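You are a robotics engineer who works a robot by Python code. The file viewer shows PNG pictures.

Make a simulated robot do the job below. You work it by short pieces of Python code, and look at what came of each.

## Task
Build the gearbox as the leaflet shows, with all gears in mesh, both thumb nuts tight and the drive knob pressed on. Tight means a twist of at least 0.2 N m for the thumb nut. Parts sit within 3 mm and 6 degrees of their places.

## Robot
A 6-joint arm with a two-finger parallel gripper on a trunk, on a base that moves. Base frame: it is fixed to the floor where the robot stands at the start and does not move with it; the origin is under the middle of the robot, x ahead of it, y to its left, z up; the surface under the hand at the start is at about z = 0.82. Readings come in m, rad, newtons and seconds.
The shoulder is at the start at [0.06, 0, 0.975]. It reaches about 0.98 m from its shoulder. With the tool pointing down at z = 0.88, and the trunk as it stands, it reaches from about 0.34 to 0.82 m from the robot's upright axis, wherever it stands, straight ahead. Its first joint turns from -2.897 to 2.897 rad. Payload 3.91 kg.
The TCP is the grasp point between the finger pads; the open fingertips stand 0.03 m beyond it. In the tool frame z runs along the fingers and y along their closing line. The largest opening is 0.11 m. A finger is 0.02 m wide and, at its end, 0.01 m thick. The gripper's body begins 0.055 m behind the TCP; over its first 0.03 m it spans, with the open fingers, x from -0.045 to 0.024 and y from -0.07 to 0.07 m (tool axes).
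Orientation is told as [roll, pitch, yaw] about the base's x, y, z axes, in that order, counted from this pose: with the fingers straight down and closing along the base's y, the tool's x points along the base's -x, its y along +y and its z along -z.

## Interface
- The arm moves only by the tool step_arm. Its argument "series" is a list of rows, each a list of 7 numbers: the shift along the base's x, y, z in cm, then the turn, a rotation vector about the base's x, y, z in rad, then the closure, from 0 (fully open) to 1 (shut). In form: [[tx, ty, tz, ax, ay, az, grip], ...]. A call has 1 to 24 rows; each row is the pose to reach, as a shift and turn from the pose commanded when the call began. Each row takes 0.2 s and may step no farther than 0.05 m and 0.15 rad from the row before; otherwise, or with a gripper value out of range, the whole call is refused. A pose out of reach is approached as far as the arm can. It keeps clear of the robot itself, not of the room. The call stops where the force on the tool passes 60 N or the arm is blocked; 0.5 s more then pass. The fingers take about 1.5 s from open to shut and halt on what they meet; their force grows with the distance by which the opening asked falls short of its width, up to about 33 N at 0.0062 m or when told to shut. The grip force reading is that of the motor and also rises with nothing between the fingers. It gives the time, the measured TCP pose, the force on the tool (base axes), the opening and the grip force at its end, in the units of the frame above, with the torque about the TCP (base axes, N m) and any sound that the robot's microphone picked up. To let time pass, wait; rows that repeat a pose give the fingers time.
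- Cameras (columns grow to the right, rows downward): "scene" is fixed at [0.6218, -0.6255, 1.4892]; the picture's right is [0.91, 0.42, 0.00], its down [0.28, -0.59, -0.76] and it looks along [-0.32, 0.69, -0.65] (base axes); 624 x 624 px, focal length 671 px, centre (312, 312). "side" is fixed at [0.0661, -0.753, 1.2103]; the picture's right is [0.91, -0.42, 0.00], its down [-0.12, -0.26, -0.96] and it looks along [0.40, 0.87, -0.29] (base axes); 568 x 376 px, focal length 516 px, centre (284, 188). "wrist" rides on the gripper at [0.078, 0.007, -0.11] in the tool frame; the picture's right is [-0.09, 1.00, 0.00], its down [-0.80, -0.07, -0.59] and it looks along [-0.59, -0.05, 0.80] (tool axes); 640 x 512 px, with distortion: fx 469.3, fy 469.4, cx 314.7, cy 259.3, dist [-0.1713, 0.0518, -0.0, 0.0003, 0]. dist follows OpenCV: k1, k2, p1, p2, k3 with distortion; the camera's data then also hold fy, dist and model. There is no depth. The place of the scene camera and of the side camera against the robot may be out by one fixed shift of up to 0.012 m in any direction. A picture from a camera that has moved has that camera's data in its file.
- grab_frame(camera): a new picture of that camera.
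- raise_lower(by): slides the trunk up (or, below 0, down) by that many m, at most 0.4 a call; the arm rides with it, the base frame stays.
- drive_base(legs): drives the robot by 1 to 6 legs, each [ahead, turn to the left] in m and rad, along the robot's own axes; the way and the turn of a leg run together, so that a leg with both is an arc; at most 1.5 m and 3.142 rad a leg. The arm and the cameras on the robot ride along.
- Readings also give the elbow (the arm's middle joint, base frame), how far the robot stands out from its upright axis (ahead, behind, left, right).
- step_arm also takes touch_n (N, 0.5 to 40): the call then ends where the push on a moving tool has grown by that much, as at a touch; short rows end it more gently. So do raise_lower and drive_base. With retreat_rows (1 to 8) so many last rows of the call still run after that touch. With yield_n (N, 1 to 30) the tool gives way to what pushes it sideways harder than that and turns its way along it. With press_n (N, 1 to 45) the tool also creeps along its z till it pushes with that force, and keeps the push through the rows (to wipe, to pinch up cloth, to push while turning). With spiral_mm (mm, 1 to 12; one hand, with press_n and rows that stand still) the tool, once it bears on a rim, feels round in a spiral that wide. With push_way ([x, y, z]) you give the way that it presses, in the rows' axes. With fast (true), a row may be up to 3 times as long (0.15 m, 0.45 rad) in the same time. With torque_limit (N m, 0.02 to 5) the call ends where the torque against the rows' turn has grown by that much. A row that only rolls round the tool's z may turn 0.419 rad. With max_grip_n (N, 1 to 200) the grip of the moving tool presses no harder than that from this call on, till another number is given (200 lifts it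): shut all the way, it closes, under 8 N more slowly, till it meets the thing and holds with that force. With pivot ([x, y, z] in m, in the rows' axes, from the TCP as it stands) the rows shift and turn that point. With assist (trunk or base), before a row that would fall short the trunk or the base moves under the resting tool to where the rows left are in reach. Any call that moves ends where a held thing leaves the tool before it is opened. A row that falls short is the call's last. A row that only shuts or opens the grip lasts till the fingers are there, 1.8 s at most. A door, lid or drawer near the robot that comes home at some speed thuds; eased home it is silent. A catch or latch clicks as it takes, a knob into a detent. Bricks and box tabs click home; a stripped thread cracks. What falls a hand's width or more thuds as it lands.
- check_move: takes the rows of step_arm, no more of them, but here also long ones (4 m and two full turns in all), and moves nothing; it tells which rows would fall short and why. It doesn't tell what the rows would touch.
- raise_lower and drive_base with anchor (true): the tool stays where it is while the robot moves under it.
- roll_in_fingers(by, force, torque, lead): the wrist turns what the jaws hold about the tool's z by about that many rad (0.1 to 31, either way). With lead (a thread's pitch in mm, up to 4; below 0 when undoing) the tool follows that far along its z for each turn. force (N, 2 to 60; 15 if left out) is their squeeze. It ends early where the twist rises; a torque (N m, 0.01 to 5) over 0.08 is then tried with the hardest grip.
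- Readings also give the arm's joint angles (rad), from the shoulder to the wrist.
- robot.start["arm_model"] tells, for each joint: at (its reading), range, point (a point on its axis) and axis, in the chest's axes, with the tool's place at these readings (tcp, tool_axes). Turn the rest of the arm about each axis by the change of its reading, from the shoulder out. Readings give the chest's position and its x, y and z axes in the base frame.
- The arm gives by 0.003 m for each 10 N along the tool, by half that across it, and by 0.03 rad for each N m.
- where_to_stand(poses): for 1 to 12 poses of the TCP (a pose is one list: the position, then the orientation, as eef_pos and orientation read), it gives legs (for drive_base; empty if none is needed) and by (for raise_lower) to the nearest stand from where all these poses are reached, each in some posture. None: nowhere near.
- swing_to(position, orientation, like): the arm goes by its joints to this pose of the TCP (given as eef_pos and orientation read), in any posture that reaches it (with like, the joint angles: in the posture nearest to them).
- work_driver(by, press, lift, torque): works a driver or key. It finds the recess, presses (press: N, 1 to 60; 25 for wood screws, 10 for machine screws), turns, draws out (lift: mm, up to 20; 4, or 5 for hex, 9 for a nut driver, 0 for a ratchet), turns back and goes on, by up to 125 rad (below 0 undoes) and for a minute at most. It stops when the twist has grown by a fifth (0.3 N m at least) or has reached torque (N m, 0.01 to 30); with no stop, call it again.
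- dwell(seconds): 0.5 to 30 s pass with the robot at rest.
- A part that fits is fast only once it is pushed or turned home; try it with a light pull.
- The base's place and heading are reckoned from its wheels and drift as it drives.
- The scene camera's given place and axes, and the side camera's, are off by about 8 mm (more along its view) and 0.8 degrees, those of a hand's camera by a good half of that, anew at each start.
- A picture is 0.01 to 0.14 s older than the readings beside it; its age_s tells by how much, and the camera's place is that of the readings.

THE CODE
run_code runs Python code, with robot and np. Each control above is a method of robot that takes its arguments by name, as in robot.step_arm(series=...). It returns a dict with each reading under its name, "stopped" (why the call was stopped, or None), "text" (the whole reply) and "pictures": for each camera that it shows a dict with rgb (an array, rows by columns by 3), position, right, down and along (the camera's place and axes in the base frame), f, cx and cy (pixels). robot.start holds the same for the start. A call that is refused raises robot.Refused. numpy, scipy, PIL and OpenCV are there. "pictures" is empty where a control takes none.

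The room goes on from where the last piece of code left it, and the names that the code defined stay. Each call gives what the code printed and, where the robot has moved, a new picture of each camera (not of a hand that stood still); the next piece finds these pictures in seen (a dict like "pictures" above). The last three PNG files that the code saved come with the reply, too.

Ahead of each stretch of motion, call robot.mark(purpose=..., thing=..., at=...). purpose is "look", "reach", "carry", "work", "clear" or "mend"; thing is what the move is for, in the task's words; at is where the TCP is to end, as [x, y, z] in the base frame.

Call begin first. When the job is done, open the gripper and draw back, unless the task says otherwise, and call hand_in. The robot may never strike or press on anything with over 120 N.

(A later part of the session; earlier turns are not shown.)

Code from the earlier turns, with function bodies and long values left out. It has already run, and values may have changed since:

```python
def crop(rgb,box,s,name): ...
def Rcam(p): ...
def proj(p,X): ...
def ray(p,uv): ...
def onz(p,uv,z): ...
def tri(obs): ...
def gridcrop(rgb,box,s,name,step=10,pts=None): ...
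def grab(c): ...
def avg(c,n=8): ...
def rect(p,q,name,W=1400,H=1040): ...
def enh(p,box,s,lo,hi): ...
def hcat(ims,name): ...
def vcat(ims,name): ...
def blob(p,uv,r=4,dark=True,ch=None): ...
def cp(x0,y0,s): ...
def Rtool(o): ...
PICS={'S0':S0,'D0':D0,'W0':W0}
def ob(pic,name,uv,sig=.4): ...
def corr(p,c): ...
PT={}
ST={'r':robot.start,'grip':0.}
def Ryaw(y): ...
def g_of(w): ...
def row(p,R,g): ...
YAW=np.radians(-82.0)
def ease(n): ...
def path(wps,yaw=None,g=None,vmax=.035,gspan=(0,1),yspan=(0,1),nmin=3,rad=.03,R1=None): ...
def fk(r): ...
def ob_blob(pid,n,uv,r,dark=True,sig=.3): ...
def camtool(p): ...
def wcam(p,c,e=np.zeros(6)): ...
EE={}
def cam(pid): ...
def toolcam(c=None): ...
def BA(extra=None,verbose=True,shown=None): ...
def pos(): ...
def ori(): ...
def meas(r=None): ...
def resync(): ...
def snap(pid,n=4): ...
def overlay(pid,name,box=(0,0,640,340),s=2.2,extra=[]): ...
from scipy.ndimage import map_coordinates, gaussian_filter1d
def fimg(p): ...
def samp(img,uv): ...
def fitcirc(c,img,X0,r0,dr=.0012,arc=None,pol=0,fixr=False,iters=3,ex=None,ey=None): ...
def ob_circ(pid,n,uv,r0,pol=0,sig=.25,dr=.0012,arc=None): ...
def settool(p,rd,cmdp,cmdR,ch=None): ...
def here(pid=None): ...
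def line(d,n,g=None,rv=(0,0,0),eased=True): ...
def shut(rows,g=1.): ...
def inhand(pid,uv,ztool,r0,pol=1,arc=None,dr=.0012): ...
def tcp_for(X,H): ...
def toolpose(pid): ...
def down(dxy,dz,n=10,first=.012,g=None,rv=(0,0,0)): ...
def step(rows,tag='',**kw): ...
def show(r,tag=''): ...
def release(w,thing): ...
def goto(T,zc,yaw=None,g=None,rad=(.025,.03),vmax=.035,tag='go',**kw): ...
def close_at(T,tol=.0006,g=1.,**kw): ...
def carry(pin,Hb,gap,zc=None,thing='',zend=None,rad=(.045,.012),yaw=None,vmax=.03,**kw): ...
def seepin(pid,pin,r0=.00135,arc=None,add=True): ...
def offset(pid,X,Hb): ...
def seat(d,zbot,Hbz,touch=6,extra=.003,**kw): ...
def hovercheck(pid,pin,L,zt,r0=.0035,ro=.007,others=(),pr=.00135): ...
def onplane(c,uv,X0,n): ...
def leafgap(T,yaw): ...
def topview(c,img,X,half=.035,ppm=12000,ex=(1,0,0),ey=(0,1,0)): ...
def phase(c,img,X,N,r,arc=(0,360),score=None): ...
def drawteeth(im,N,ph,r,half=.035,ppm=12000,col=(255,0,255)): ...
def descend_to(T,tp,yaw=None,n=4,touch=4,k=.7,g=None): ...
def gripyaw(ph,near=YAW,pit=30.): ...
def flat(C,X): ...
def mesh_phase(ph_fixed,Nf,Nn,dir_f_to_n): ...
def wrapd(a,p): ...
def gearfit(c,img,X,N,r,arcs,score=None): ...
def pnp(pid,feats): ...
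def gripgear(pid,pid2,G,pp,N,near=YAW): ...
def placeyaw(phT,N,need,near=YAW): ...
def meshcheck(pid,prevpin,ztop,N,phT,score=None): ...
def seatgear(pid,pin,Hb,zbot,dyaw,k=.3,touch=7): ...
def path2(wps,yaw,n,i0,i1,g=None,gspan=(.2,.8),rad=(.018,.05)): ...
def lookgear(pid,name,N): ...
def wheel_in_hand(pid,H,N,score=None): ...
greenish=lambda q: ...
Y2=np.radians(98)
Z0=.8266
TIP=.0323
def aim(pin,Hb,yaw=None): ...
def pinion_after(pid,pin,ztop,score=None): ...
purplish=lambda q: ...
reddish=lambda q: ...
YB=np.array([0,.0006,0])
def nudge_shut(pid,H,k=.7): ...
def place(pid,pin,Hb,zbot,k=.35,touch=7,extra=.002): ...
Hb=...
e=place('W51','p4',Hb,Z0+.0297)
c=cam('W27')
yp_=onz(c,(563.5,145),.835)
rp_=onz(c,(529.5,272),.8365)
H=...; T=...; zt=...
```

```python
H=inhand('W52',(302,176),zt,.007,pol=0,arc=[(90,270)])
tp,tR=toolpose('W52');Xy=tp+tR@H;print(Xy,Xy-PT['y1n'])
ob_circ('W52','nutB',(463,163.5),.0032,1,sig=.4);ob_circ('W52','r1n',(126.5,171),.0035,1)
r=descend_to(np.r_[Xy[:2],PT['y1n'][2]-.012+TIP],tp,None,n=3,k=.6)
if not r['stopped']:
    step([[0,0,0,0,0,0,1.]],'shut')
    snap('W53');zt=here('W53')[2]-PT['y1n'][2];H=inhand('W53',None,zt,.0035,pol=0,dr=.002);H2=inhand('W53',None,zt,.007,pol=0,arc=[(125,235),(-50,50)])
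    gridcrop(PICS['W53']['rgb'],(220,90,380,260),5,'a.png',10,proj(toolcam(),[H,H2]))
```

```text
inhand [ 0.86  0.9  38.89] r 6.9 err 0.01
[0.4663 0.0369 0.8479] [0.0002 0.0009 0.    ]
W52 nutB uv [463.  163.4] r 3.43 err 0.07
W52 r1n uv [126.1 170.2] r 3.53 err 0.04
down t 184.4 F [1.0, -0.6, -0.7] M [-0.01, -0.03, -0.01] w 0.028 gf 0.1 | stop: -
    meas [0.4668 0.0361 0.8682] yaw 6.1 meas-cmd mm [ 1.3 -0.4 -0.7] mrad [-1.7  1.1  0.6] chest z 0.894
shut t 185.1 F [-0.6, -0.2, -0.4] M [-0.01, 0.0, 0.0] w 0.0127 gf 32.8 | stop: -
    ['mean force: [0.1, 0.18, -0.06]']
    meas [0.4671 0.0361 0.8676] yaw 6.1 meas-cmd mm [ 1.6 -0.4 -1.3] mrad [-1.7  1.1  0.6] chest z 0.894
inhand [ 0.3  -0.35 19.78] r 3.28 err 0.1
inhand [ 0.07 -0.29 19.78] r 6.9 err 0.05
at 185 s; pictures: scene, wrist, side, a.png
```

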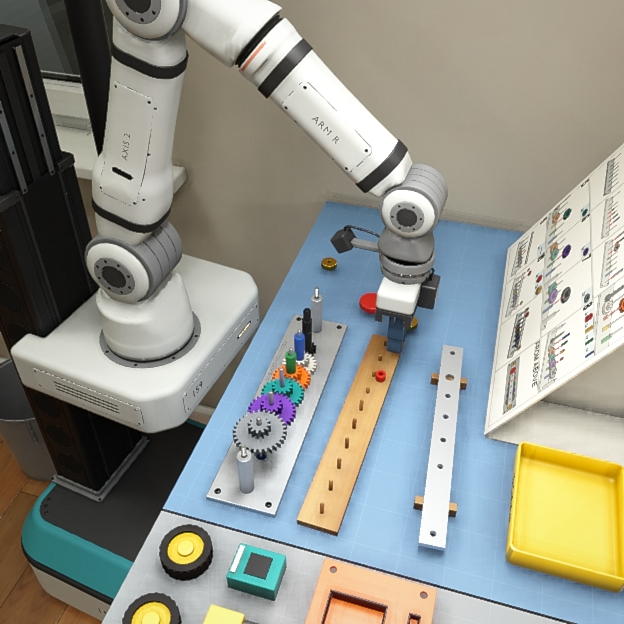

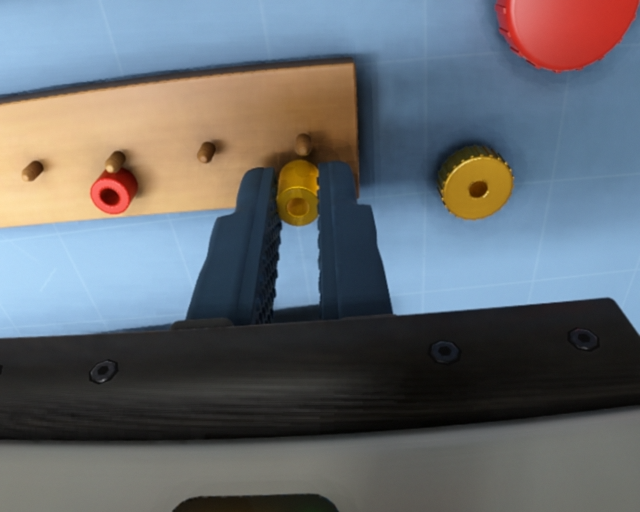

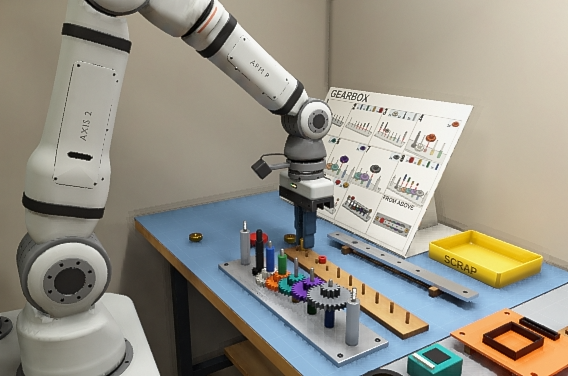

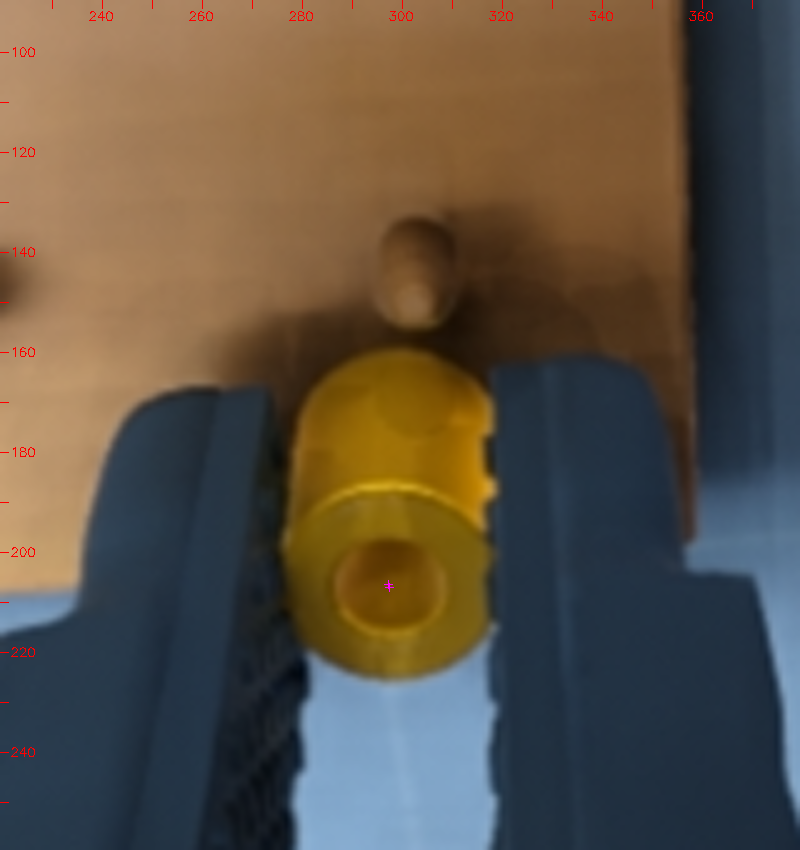

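```python
H=(H+H2)/2;Hb=H+[0,0,.02];y5=np.radians(-55)
carry('p5',Hb,.026,thing='second yellow spacer',zend=Z0+.04+Hb[2],yaw=y5,yspan=(.15,.9),rad=(.05,.014),vmax=.033)
snap('W54');H=inhand('W54',None,zt,.0035,dr=.002);Hb=H+[0,0,.02]
overlay('W54','a.png',(160,0,440,330),3)
```

```text
carry t 188.3 F [-0.2, -0.4, -0.3] M [0.02, -0.02, 0.02] w 0.0127 gf 32.5 | stop: -
    meas [ 0.3688 -0.1255  0.9602] yaw -55.1 meas-cmd mm [ 0.1  1.3 -1.9] mrad [-1.5 -3.2 -1.7] chest z 0.894
inhand [ 0.01 -0.23 19.78] r 3.48 err 0.02
at 188 s; pictures: scene, wrist, side, a.png
```

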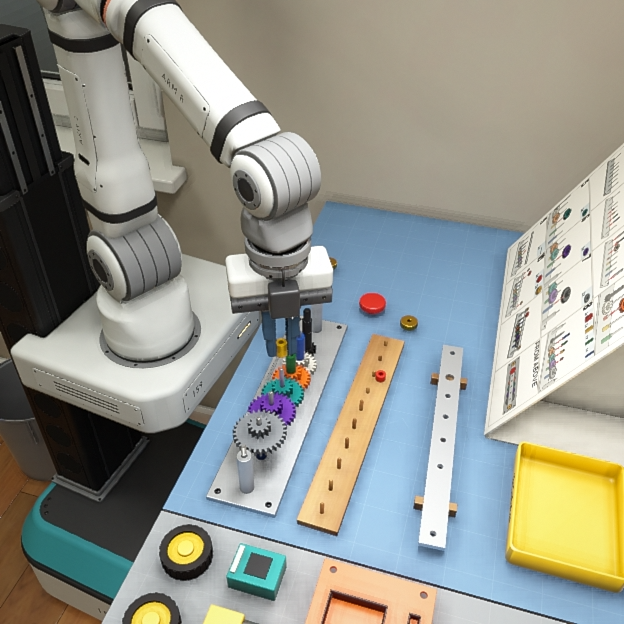

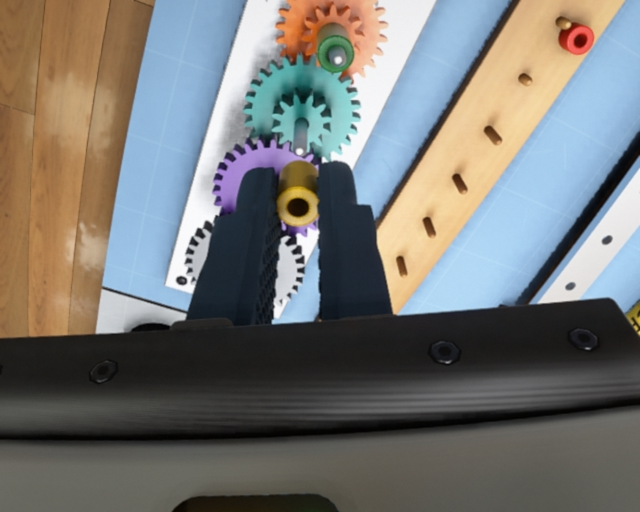

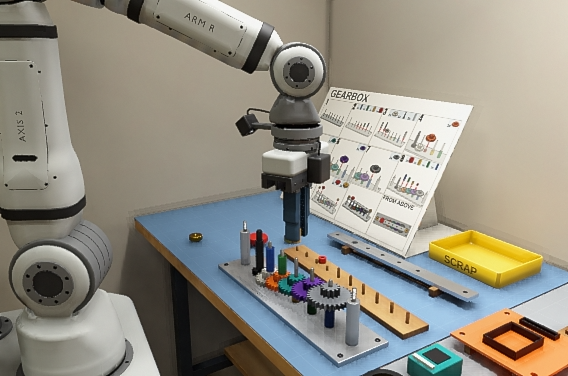

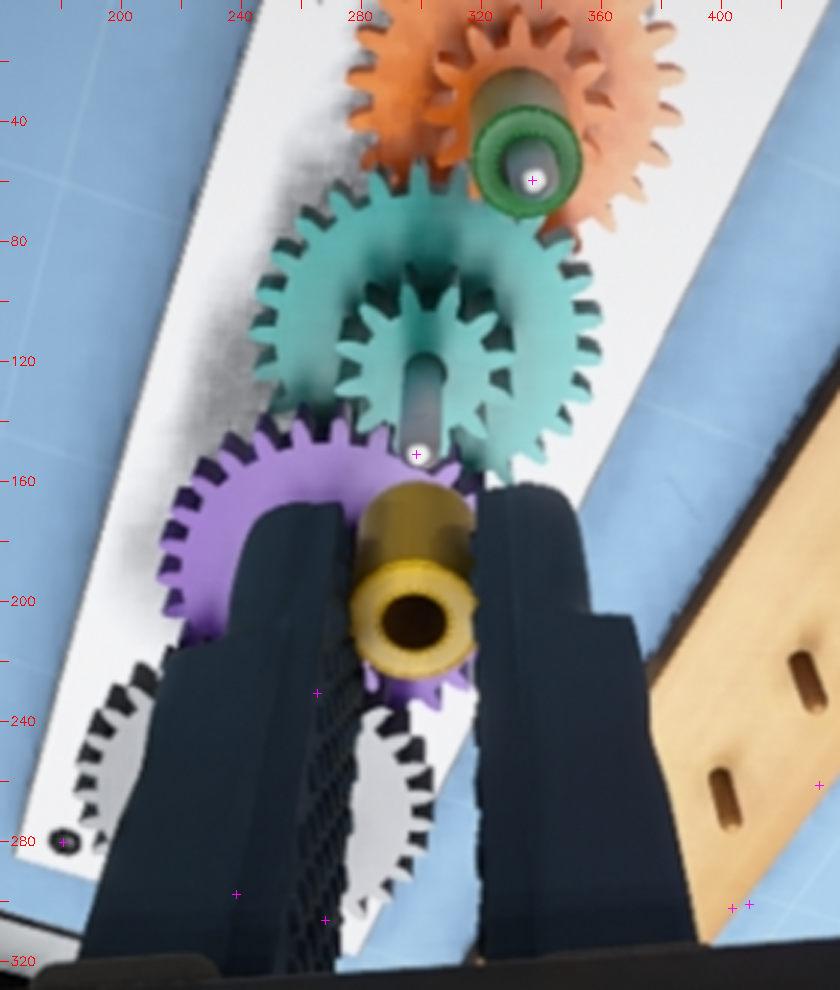

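```python
pnp('W54',[('p4',.00135,-1),('p5',.00135,-1),('sC',.0038,1),('h5',.0035,1),('h6',.0035,1)])
e=place('W54','p5',Hb,Z0+.0397)
c=cam('W53');Xr,r_,er=fitcirc(c,fimg(PICS['W53']),onz(c,(109.5,198),PT['r1n'][2]),.0035,.0015,None,1);rp_=onz(c,(113,166.5),.8365);print(Xr,r_,er,rp_-Xr)
if e<3:
    release(.026,'second yellow spacer')
    a=np.degrees(np.arctan2(*(rp_-Xr)[1::-1]))%180;yr=np.radians(wrapd(a,180)-4);print(np.degrees(yr))
    T=np.r_[Xr[:2],Xr[2]-.0075+TIP]
    robot.mark(purpose='reach',thing='second red spacer',at=T.tolist())
    goto(T+[0,0,.018],0.957,yr,g=g_of(.026),rad=(.016,.04),yspan=(.2,.9),vmax=.03)
    snap('W55');zt=here('W55')[2]-Xr[2];H=inhand('W55',None,zt,.0035,dr=.003)
    overlay('W55','a.png',(180,60,420,300),4)
```

```text
W54 pnp [-0.19 -0.21 -0.24 -0.44  0.3  -0.6 ] res [[0.0, -0.1], [-0.0, -0.0], [0.1, 0.0], [-0.1, -0.0], [-0.1, 0.1]]
part-pin mm [ 0.3   0.56 23.76]
cmd-want mm [0.18 0.1 ]
down t 190.9 F [-0.6, 0.0, 0.1] M [-0.02, 0.03, -0.02] w 0.0127 gf 32.8 | stop: -
    meas [ 0.3697 -0.1267  0.9061] yaw -55.1 meas-cmd mm [1.1 0.2 0.1] mrad [-2.  -4.4 -1.7] chest z 0.894
bottom above seat mm 0.0
[ 0.4685 -0.0288  0.8384] 0.00346569498820792 5.126886108693823e-05 [-0.0103  0.003  -0.0019]
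open t 191.4 F [0.5, -0.3, -0.4] M [0.03, -0.01, 0.0] w 0.0255 gf 0.1 | stop: -
    ['mean force: [-0.07, -0.27, 0.11]']
    meas [ 0.3697 -0.1267  0.9058] yaw -55.1 meas-cmd mm [ 1.1  0.2 -0.2] mrad [-1.8 -3.8 -1.7] chest z 0.894
-20.462579529892935
go t 194.1 F [0.4, -0.5, -0.1] M [-0.01, 0.01, 0.01] w 0.0255 gf 0.0 | stop: -
    meas [ 0.4685 -0.0276  0.8786] yaw -20.4 meas-cmd mm [-0.   1.2 -2.6] mrad [ 2.2 -0.3  0.2] chest z 0.894
inhand [-0.69 -0.64 40.46] r 3.54 err 0.07
at 194 s; pictures: scene, wrist, side, a.png
```

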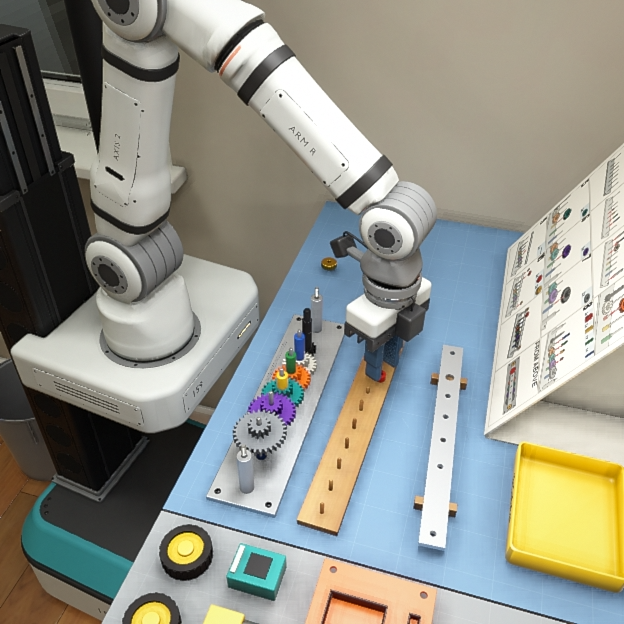

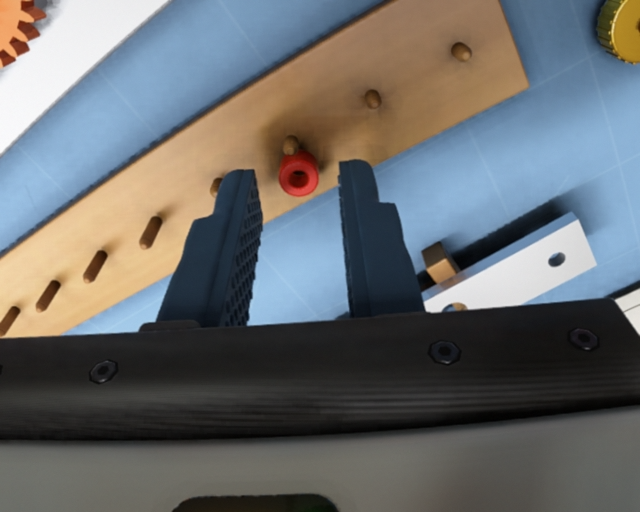

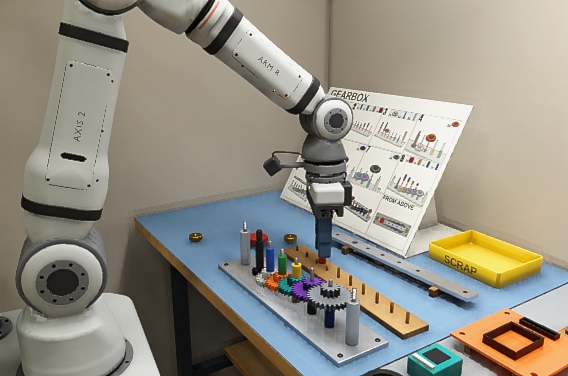

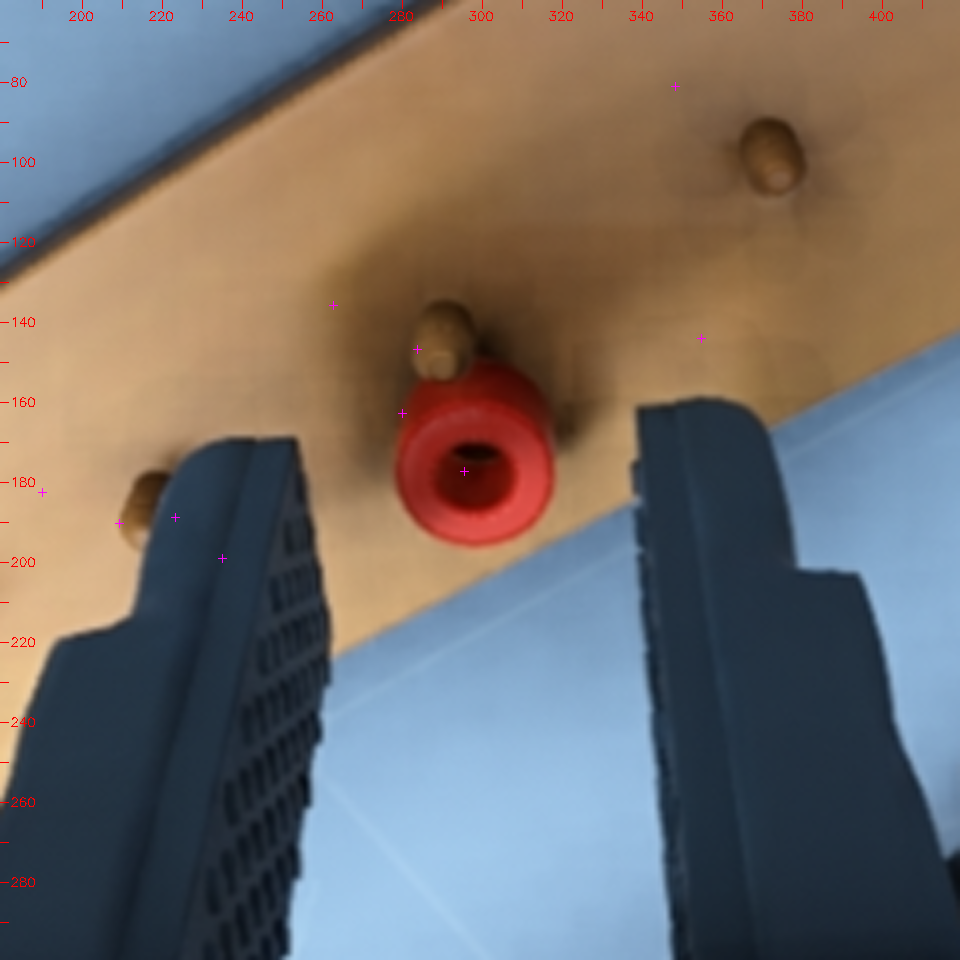

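```python
tc=toolcam();pg=onz(tc,(289.5,150.5),zt+.002)-H;pg2=onz(tc,(216,193),zt+.002)-H;print(pg*1000,pg2*1000)
tp,tR=toolpose('W55');Xr=tp+tR@H
ynew=ST['yaw']-np.arctan2(pg[1],pg[0])*.7;print(np.degrees(ynew))
r=descend_to(np.r_[Xr[:2],Xr[2]-.007+TIP],tp,ynew,n=3,k=.6)
if not r['stopped']:
    step([[0,0,0,0,0,0,1.]],'shut')
    snap('W56');zt=here('W56')[2]-Xr[2];H=inhand('W56',None,zt,.0035,dr=.002)
    gridcrop(PICS['W56']['rgb'],(220,90,380,260),5,'b.png',10,proj(toolcam(),[H]))
    if .0115<ST['r']['width']<.0135 and np.abs(H[:2]).max()<.003:
        Hb=H+[0,0,.01]
        carry('p6',Hb,.026,thing='second red spacer',zend=Z0+.05+Hb[2],yaw=YAW,yspan=(.15,.9),rad=(.05,.014),vmax=.033)
        snap('W57');H=inhand('W57',None,zt,.0035,dr=.002);Hb=H+[0,0,.01]
        overlay('W57','a.png',(160,0,440,330),3)
```

```text
[10.1258 -1.9263  2.    ] [ -3.6171 -30.468    2.    ]
-12.922667723284823
down t 195.1 F [0.3, -0.4, 0.1] M [0.01, 0.0, 0.0] w 0.0255 gf 0.1 | stop: -
    meas [ 0.4674 -0.0288  0.8636] yaw -13.0 meas-cmd mm [-1.4  0.5 -1.2] mrad [ 1.   1.5 -1.7] chest z 0.894
shut t 195.9 F [0.1, -0.6, -0.4] M [-0.02, -0.03, -0.01] w 0.0121 gf 32.8 | stop: -
    ['mean force: [-0.02, -0.22, -0.22]']
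    meas [ 0.4674 -0.0289  0.8636] yaw -13.0 meas-cmd mm [-1.4  0.4 -1.2] mrad [ 1.   1.5 -1.7] chest z 0.894
inhand [-0.9  -0.81 25.41] r 3.51 err 0.1
carry t 199.5 F [-0.2, -0.1, 0.1] M [-0.02, -0.01, 0.02] w 0.0121 gf 33.0 | stop: -
    meas [ 0.375  -0.1664  0.9562] yaw -81.7 meas-cmd mm [ 0.6 -1.  -1.7] mrad [ 2.4 -0.3  5.6] chest z 0.894
inhand [-0.68 -0.1  25.41] r 3.68 err 0.05
at 200 s; pictures: scene, wrist, side, b.png, a.png
```

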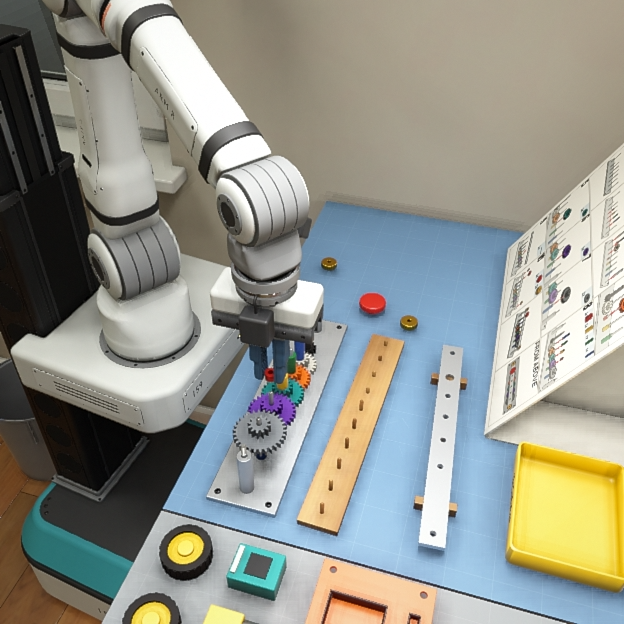

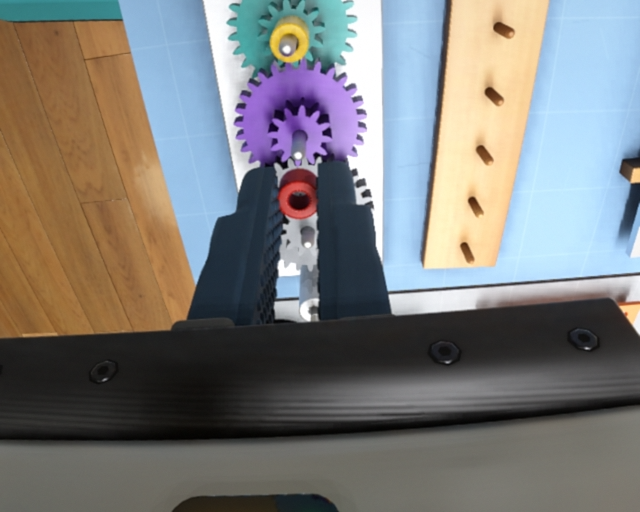

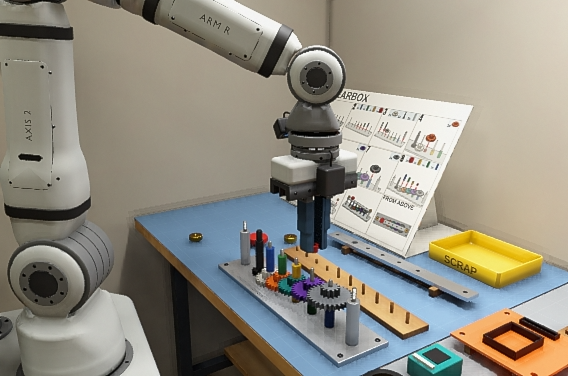

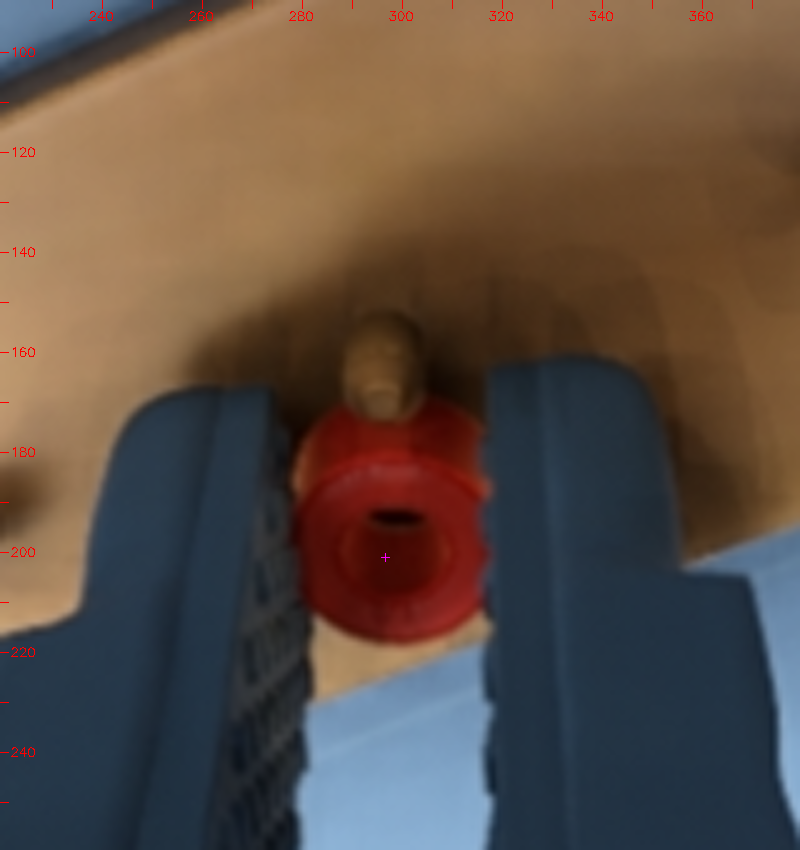

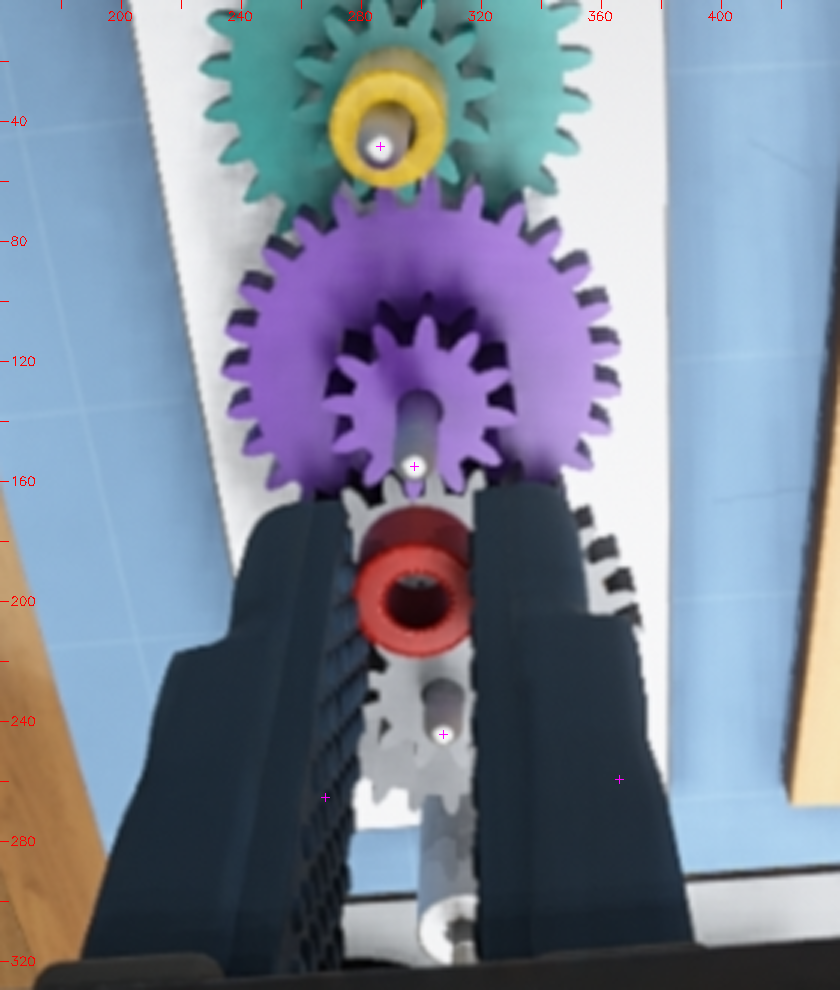

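```python
pnp('W57',[('p5',.00135,-1),('p6',.00135,-1),('p7',.00135,-1)])
e=place('W57','p6',Hb,Z0+.0497)
for n in('h1','h2','h3','h4','h5','h6','h8'): print(n,PT[n],round(np.linalg.norm((PT[n]-PT['h1'])[:2])*1000,2),round(np.linalg.norm((PT['p'+n[1]]-PT['p1'])[:2])*1000,2))
ub=(PT['h8']-PT['h1']);ub[2]=0;ub/=np.linalg.norm(ub);BETA=np.degrees(np.arctan2(ub[1],ub[0]))
ALPHA=np.degrees(np.arctan2(*(PT['p8']-PT['p1'])[1::-1]));print(BETA,ALPHA)
vb=np.array([-ub[1],ub[0],0]);Cb=(PT['h1']+PT['h8'])/2;print(Cb)
c=cam('W3')
for uv,z in[((514.5,297),.839),((563.5,292),.839)]:
    X=onz(c,uv,z)-Cb;print('corner',X@ub,X@vb)
c=cam('W55')
for uv in[(577,222),(597,265)]:
    X=onz(c,uv,.839)-Cb;print('corner',X@ub,X@vb)
X=onz(c,(577,222),.839);print('bottom corner',[ (z,proj(c,np.r_[X[:2],z])[0].round(1)) for z in(.835,.834,.833,.832)])
gridcrop(PICS['W55']['rgb'],(410,190,620,320),6,'a.png')
print(leafgap([*Cb[:2],.86],np.radians(BETA)))
```

```text
W57 pnp [ 0.02  0.27  0.39 -0.05 -0.03 -0.14] res [[0.0, -0.2], [0.0, 0.2], [-0.0, 0.1]]
part-pin mm [ 1.22 -0.07 24.88]
cmd-want mm [0.67 0.52]
down t 201.8 F [-0.6, -1.5, 5.2] M [-0.04, 0.03, 0.0] w 0.0121 gf 33.1 | stop: -
    meas [ 0.3743 -0.1655  0.9118] yaw -81.8 meas-cmd mm [0.8 0.4 0.5] mrad [-0.  -2.8  4.3] chest z 0.8941
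bottom above seat mm 0.1
h1 [0.5443 0.0502 0.839 ] 0.0 0.0
h2 [0.5535 0.0031 0.839 ] 48.01 48.17
h3 [ 0.5601 -0.0303  0.839 ] 82.05 82.22
h4 [ 0.5671 -0.0655  0.839 ] 117.96 118.08
h5 [ 0.5743 -0.1027  0.839 ] 155.81 156.04
h6 [ 0.582  -0.1418  0.839 ] 195.72 196.07
h8 [ 0.5992 -0.2298  0.8389] 285.31 285.89
-78.9170869838858 -82.28386994809534
[ 0.5717 -0.0898  0.839 ]
corner 0.15608658344840184 -0.014269380671058941
corner 0.15687508205225406 0.014455194685331789
corner -0.15609282986583545 -0.011071838660588421
corner -0.1568979804810794 0.0159958495690693
bottom corner [(0.835, array([572.5, 216.6])), (0.834, array([571.5, 215.3])), (0.833, array([570.4, 214. ])), (0.832, array([569.3, 212.7]))]
0.023463441022495757
at 202 s; pictures: scene, wrist, side, a.png
```

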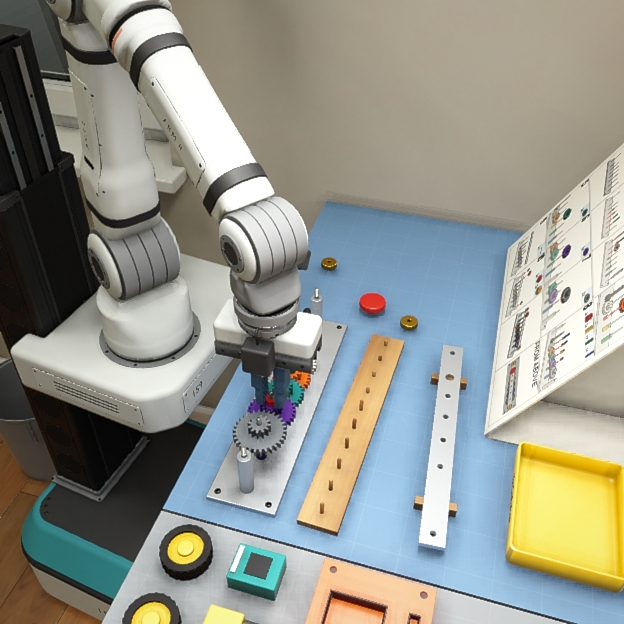

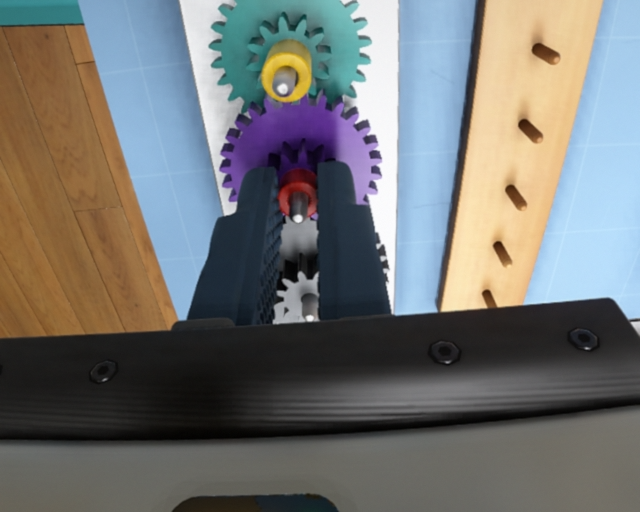

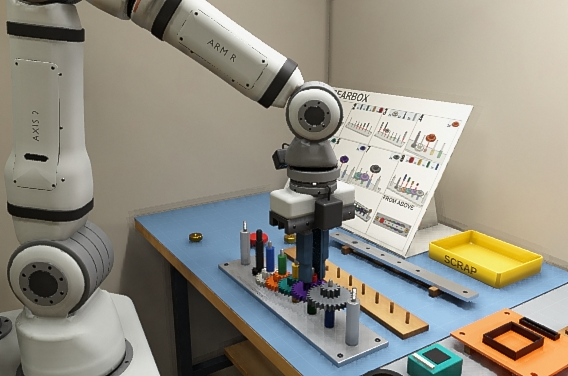

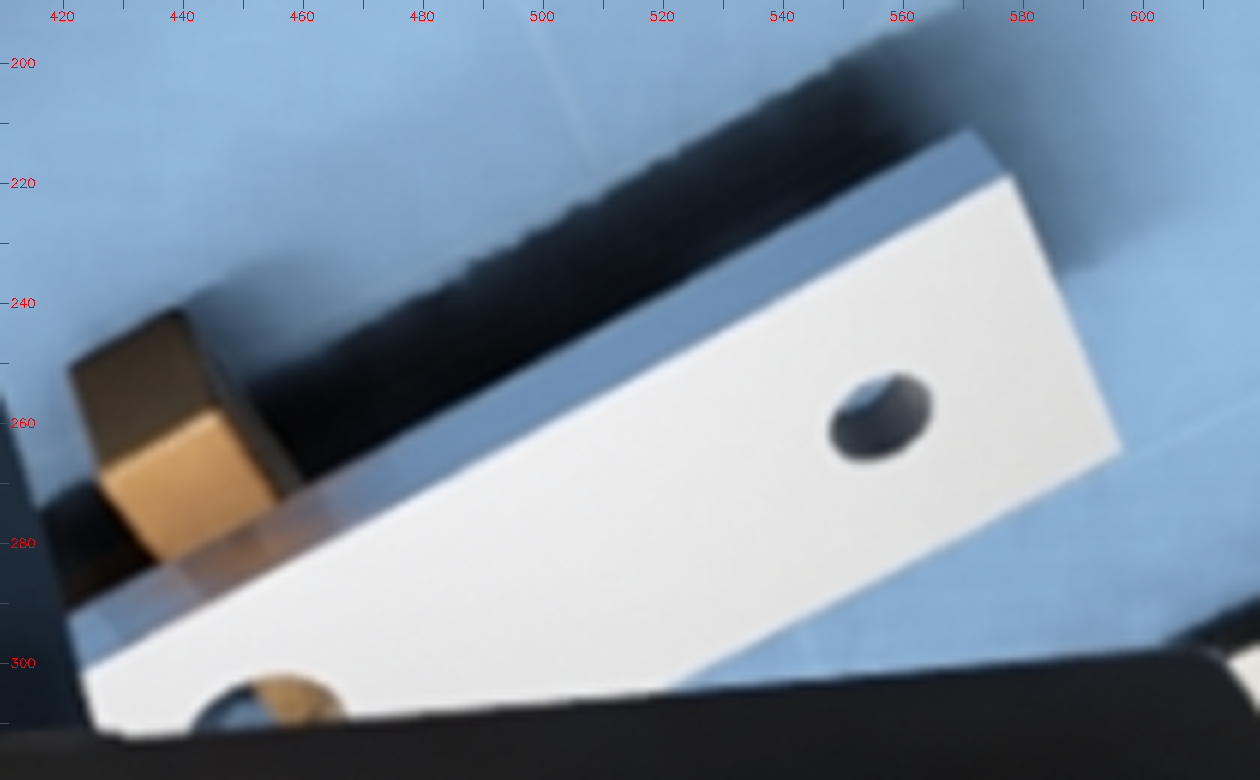

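```python
release(.026,'second red spacer')
T=np.r_[Cb[:2],.8615]
robot.mark(purpose='reach',thing='top bar',at=T.tolist())
goto(T,0.955,np.radians(BETA),g=g_of(.046),rad=(.014,.05),gspan=(.15,.7),vmax=.03)
snap('W58');pnp('W58',[('h4',.0035,1),('h5',.0035,1),('h6',.0035,1)])
tp,tR=toolpose('W58');print('centre in tool',tR.T@(Cb-tp)*1000,'axis',tR.T@ub)
overlay('W58','a.png',(160,0,440,330),3)
```

```text
open t 203.0 F [0.8, -0.5, 0.5] M [-0.03, 0.02, 0.02] w 0.0264 gf 0.1 | stop: -
    ['mean force: [-0.01, -0.43, 0.48]']
    meas [ 0.374  -0.1657  0.9114] yaw -81.7 meas-cmd mm [ 0.4  0.2 -0. ] mrad [3.2 0.5 5.3] chest z 0.894
go t 206.4 F [-0.3, -0.2, -0.1] M [0.01, -0.01, 0.0] w 0.0461 gf 0.1 | stop: -
    meas [ 0.5721 -0.0874  0.8617] yaw -78.9 meas-cmd mm [0.3 2.4 0.2] mrad [ 3.7 -2.4  0.7] chest z 0.894
skip h6 0.004118711626911989 0.00043675269351338853
W58 pnp [-0.16 -0.04 -0.35  0.12  0.05 -0.36] res [[0.2, 0.1], [-0.2, -0.2]]
centre in tool [-2.1072 -0.7061 22.1692] axis [-1.     -0.0001 -0.0035]
at 206 s; pictures: scene, wrist, side, a.png
```

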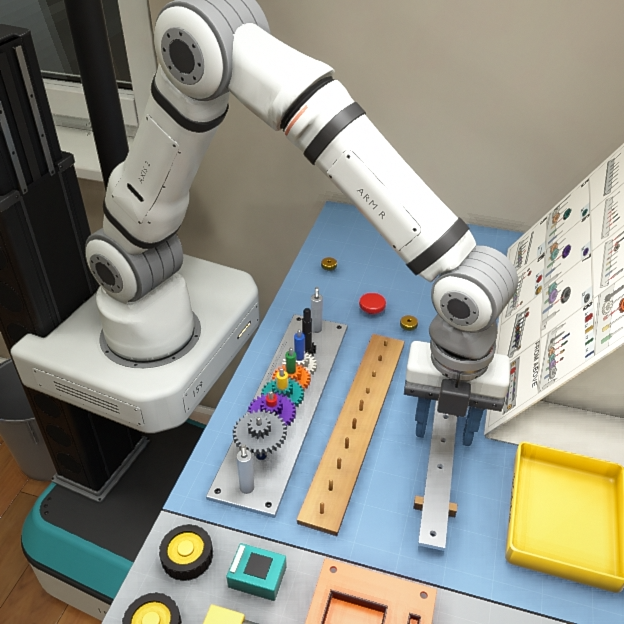

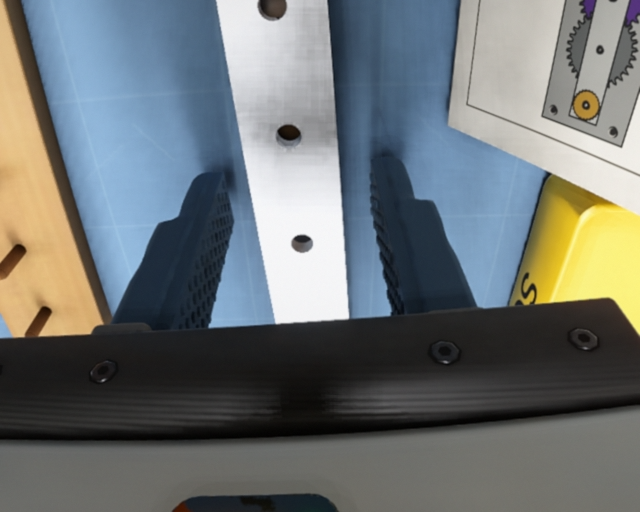

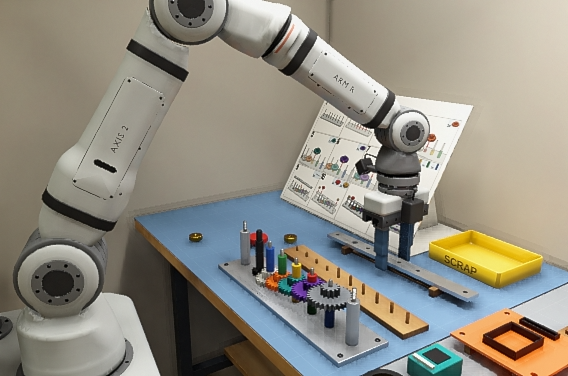

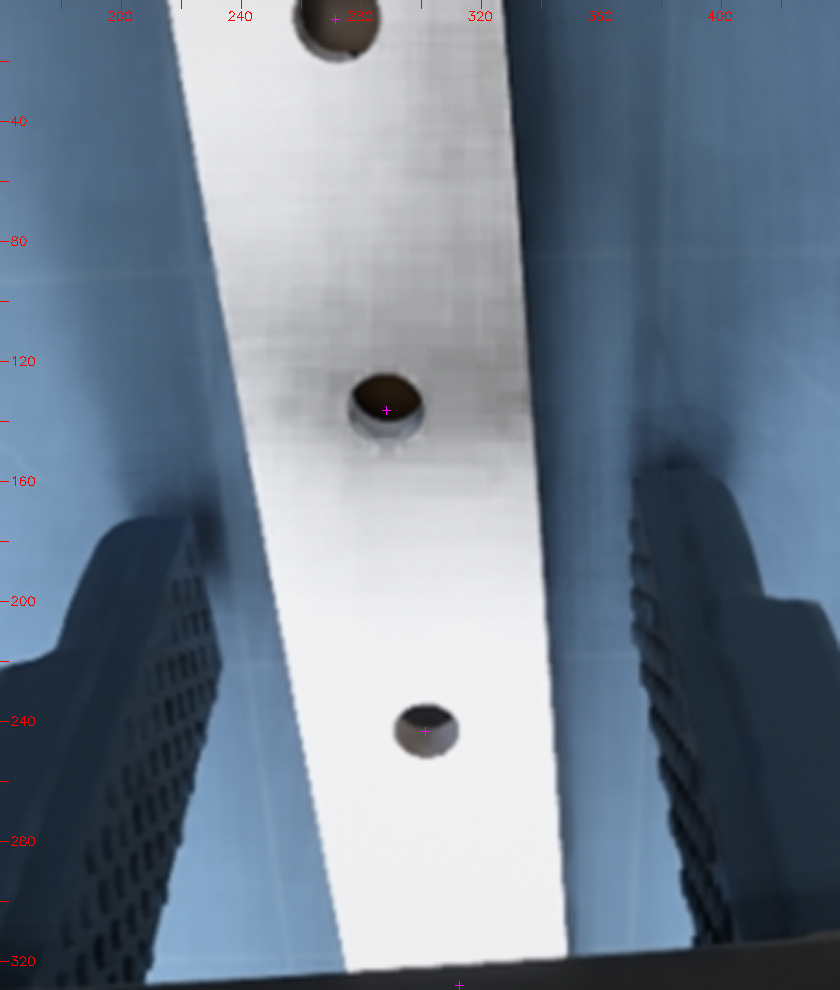

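```python
step([[0,0,0,0,0,0,1.]],'shut')
snap('W59');zb=here('W58')[2]-.839
def bar_in_hand(pid,zb):
    tc=toolcam();img=fimg(PICS[pid]);out={}
    for n,x in(('h4',.0226),('h5',-.0153)):
        X,r_,e=fitcirc(tc,img,[x,0,zb],.0035,.0015,None,1);out[n]=X;print(n,(X*1000).round(2),round(r_*1000,2),round(e*1000,2))
    L=[]
    for sgn in(-1,1):
        E=[]
        for x in np.linspace(.016,.054,20):
            ys=sgn*.014+np.linspace(-.002,.002,81);v=samp(img,proj(tc,np.c_[np.full(81,x),ys,np.full(81,zb)]))[:,0]
            g=-sgn*gaussian_filter1d(v,3,order=1);w=np.clip(g-.6*g.max(),0,None);E.append([x,(w*ys).sum()/w.sum()])
        E=np.array(E);k=np.polyfit(E[:,0],E[:,1],1);L.append(k);print('edge',sgn,'slope mrad',round(k[0]*1000,1),'y0',round(k[1]*1000,2),'rms',(np.std(np.polyval(k,E[:,0])-E[:,1])*1000).round(3))
    return out,np.array(L)
hb,L=bar_in_hand('W59',zb)
gridcrop(PICS['W59']['rgb'],(180,0,420,330),3.3,'a.png',10,proj(toolcam(),list(hb.values())))
```

```text
shut t 207.4 F [0.4, 0.7, -0.1] M [0.06, -0.02, -0.02] w 0.0272 gf 33.3 | stop: -
    ['mean force: [-0.06, 0.28, 0.18]']
    meas [ 0.5718 -0.0882  0.862 ] yaw -78.9 meas-cmd mm [0.  1.6 0.5] mrad [ 3.7 -2.4  0.7] chest z 0.894
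h4 [22.75 -0.05 22.14] 3.65 0.04
h5 [-15.17  -0.12  22.14] 3.61 0.03
edge -1 slope mrad -3.5 y0 -13.9 rms 0.139
edge 1 slope mrad 0.9 y0 13.94 rms 0.024
at 207 s; pictures: scene, wrist, side, a.png
```

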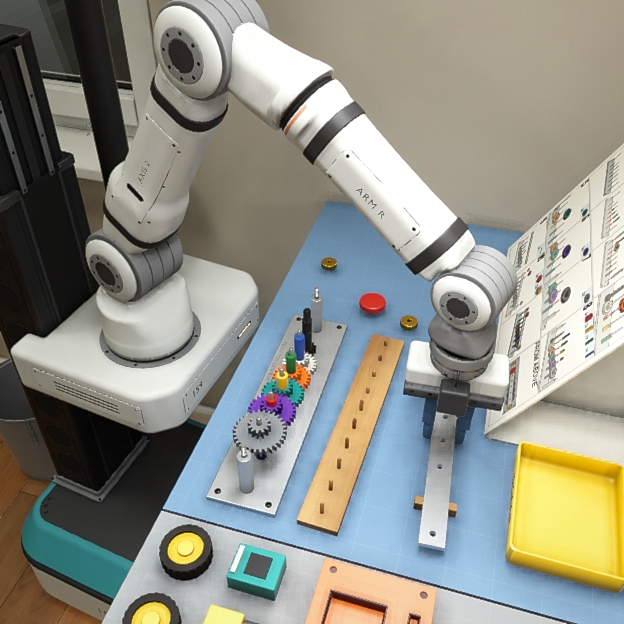

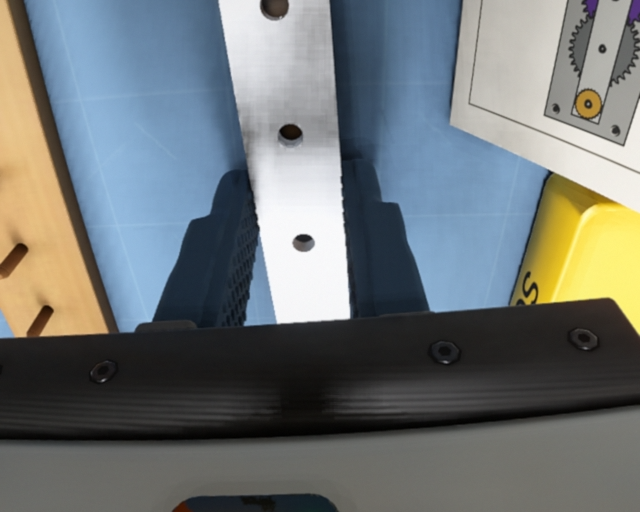

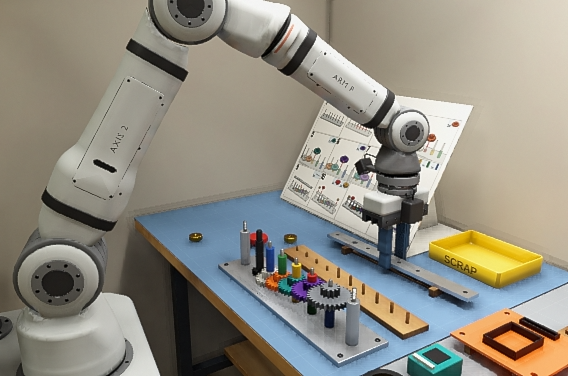

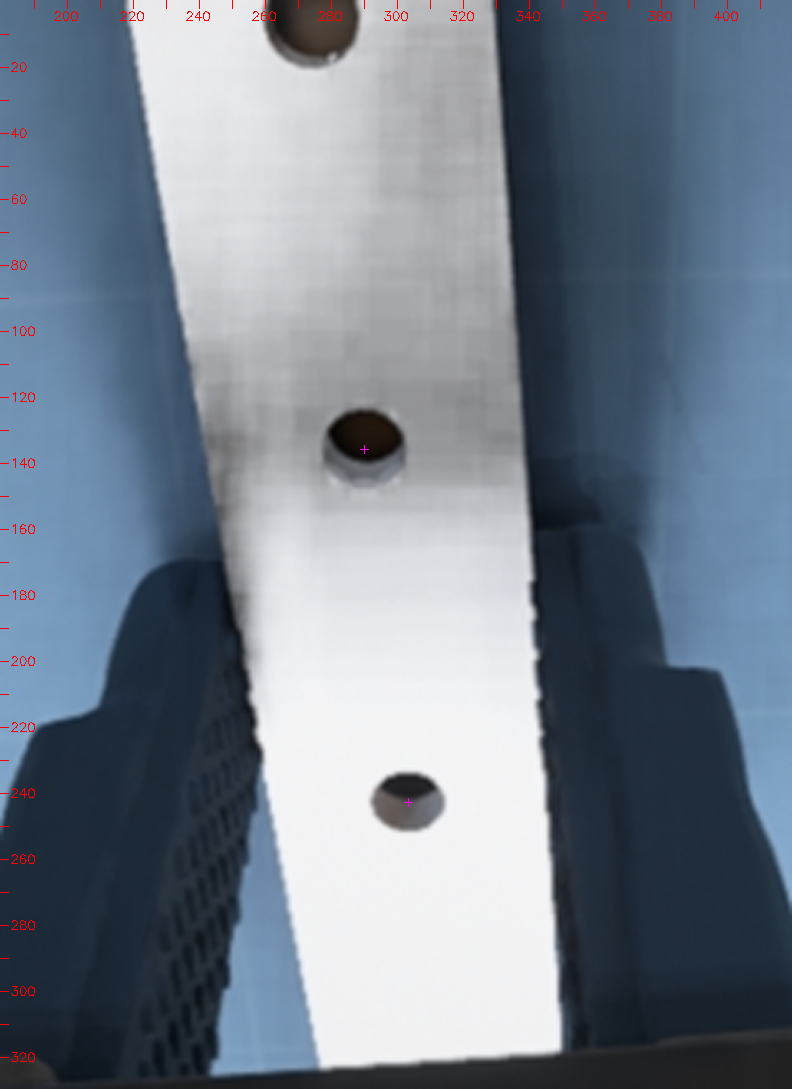

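```python
ya=np.radians(ALPHA)
Hb=np.array([(hb['h4'][0]+hb['h5'][0])/2,-.0001,zb+.006])
PT['mid']=np.r_[(PT['p4'][:2]+PT['p5'][:2])/2,PT['p1'][2]]
carry('mid',Hb,.011,zc=.962,thing='top bar',zend=Z0+.061+Hb[2],yaw=ya,yspan=(.2,.8),rad=(.05,.016),vmax=.024)
snap('W60');hb2,L=bar_in_hand('W60',zb)
S7=avg('scene');D7=avg('side');PICS['S7']=S7;PICS['D7']=D7
tp,tR=toolpose('W60')
def barholes(tp,tR):
    o={}
    for n,s in dict(h1=0,h2=48,h3=82,h4=118,h5=156,h6=196,h7=238,h8=286).items(): o[n]=tp+tR@np.array([Hb[0]+(137-s)/1000,-.0001,zb])
    return o
bh=barholes(tp,tR)
for n in bh: print(n,((bh[n]-PT['p'+n[1]])*1000).round(1))
gridcrop(S7['rgb'],(215,255,345,480),5,'a.png',10,proj(cam('S7'),list(bh.values())))
gridcrop(D7['rgb'],(220,190,390,320),8,'b.png',10,proj(cam('D7'),list(bh.values())))
```

```text
carry t 211.2 F [0.2, -0.3, -0.8] M [0.01, -0.01, 0.0] w 0.0272 gf 33.4 | stop: -
    meas [ 0.3683 -0.1126  0.9438] yaw -82.2 meas-cmd mm [ 1.8 -0.9 -1.4] mrad [-0.4 -0.8  1.4] chest z 0.894
h4 [22.77 -0.04 22.14] 3.66 0.03
h5 [-15.16  -0.13  22.14] 3.61 0.03
edge -1 slope mrad -33.7 y0 -13.11 rms 0.407
edge 1 slope mrad 41.0 y0 12.4 rms 0.676
h1 [ 1.3 -1.2 15.7]
h2 [ 1.3 -1.  59.4]
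h3 [ 1.3 -0.9 25.3]
h4 [ 1.4 -1.1 25.3]
h5 [ 1.4 -1.1 25.4]
h6 [ 1.5 -1.1 25.3]
h7 [ 1.5 -1.2 25.3]
h8 [ 1.7 -1.2 15.8]
at 211 s; pictures: scene, wrist, side, a.png, b.png
```

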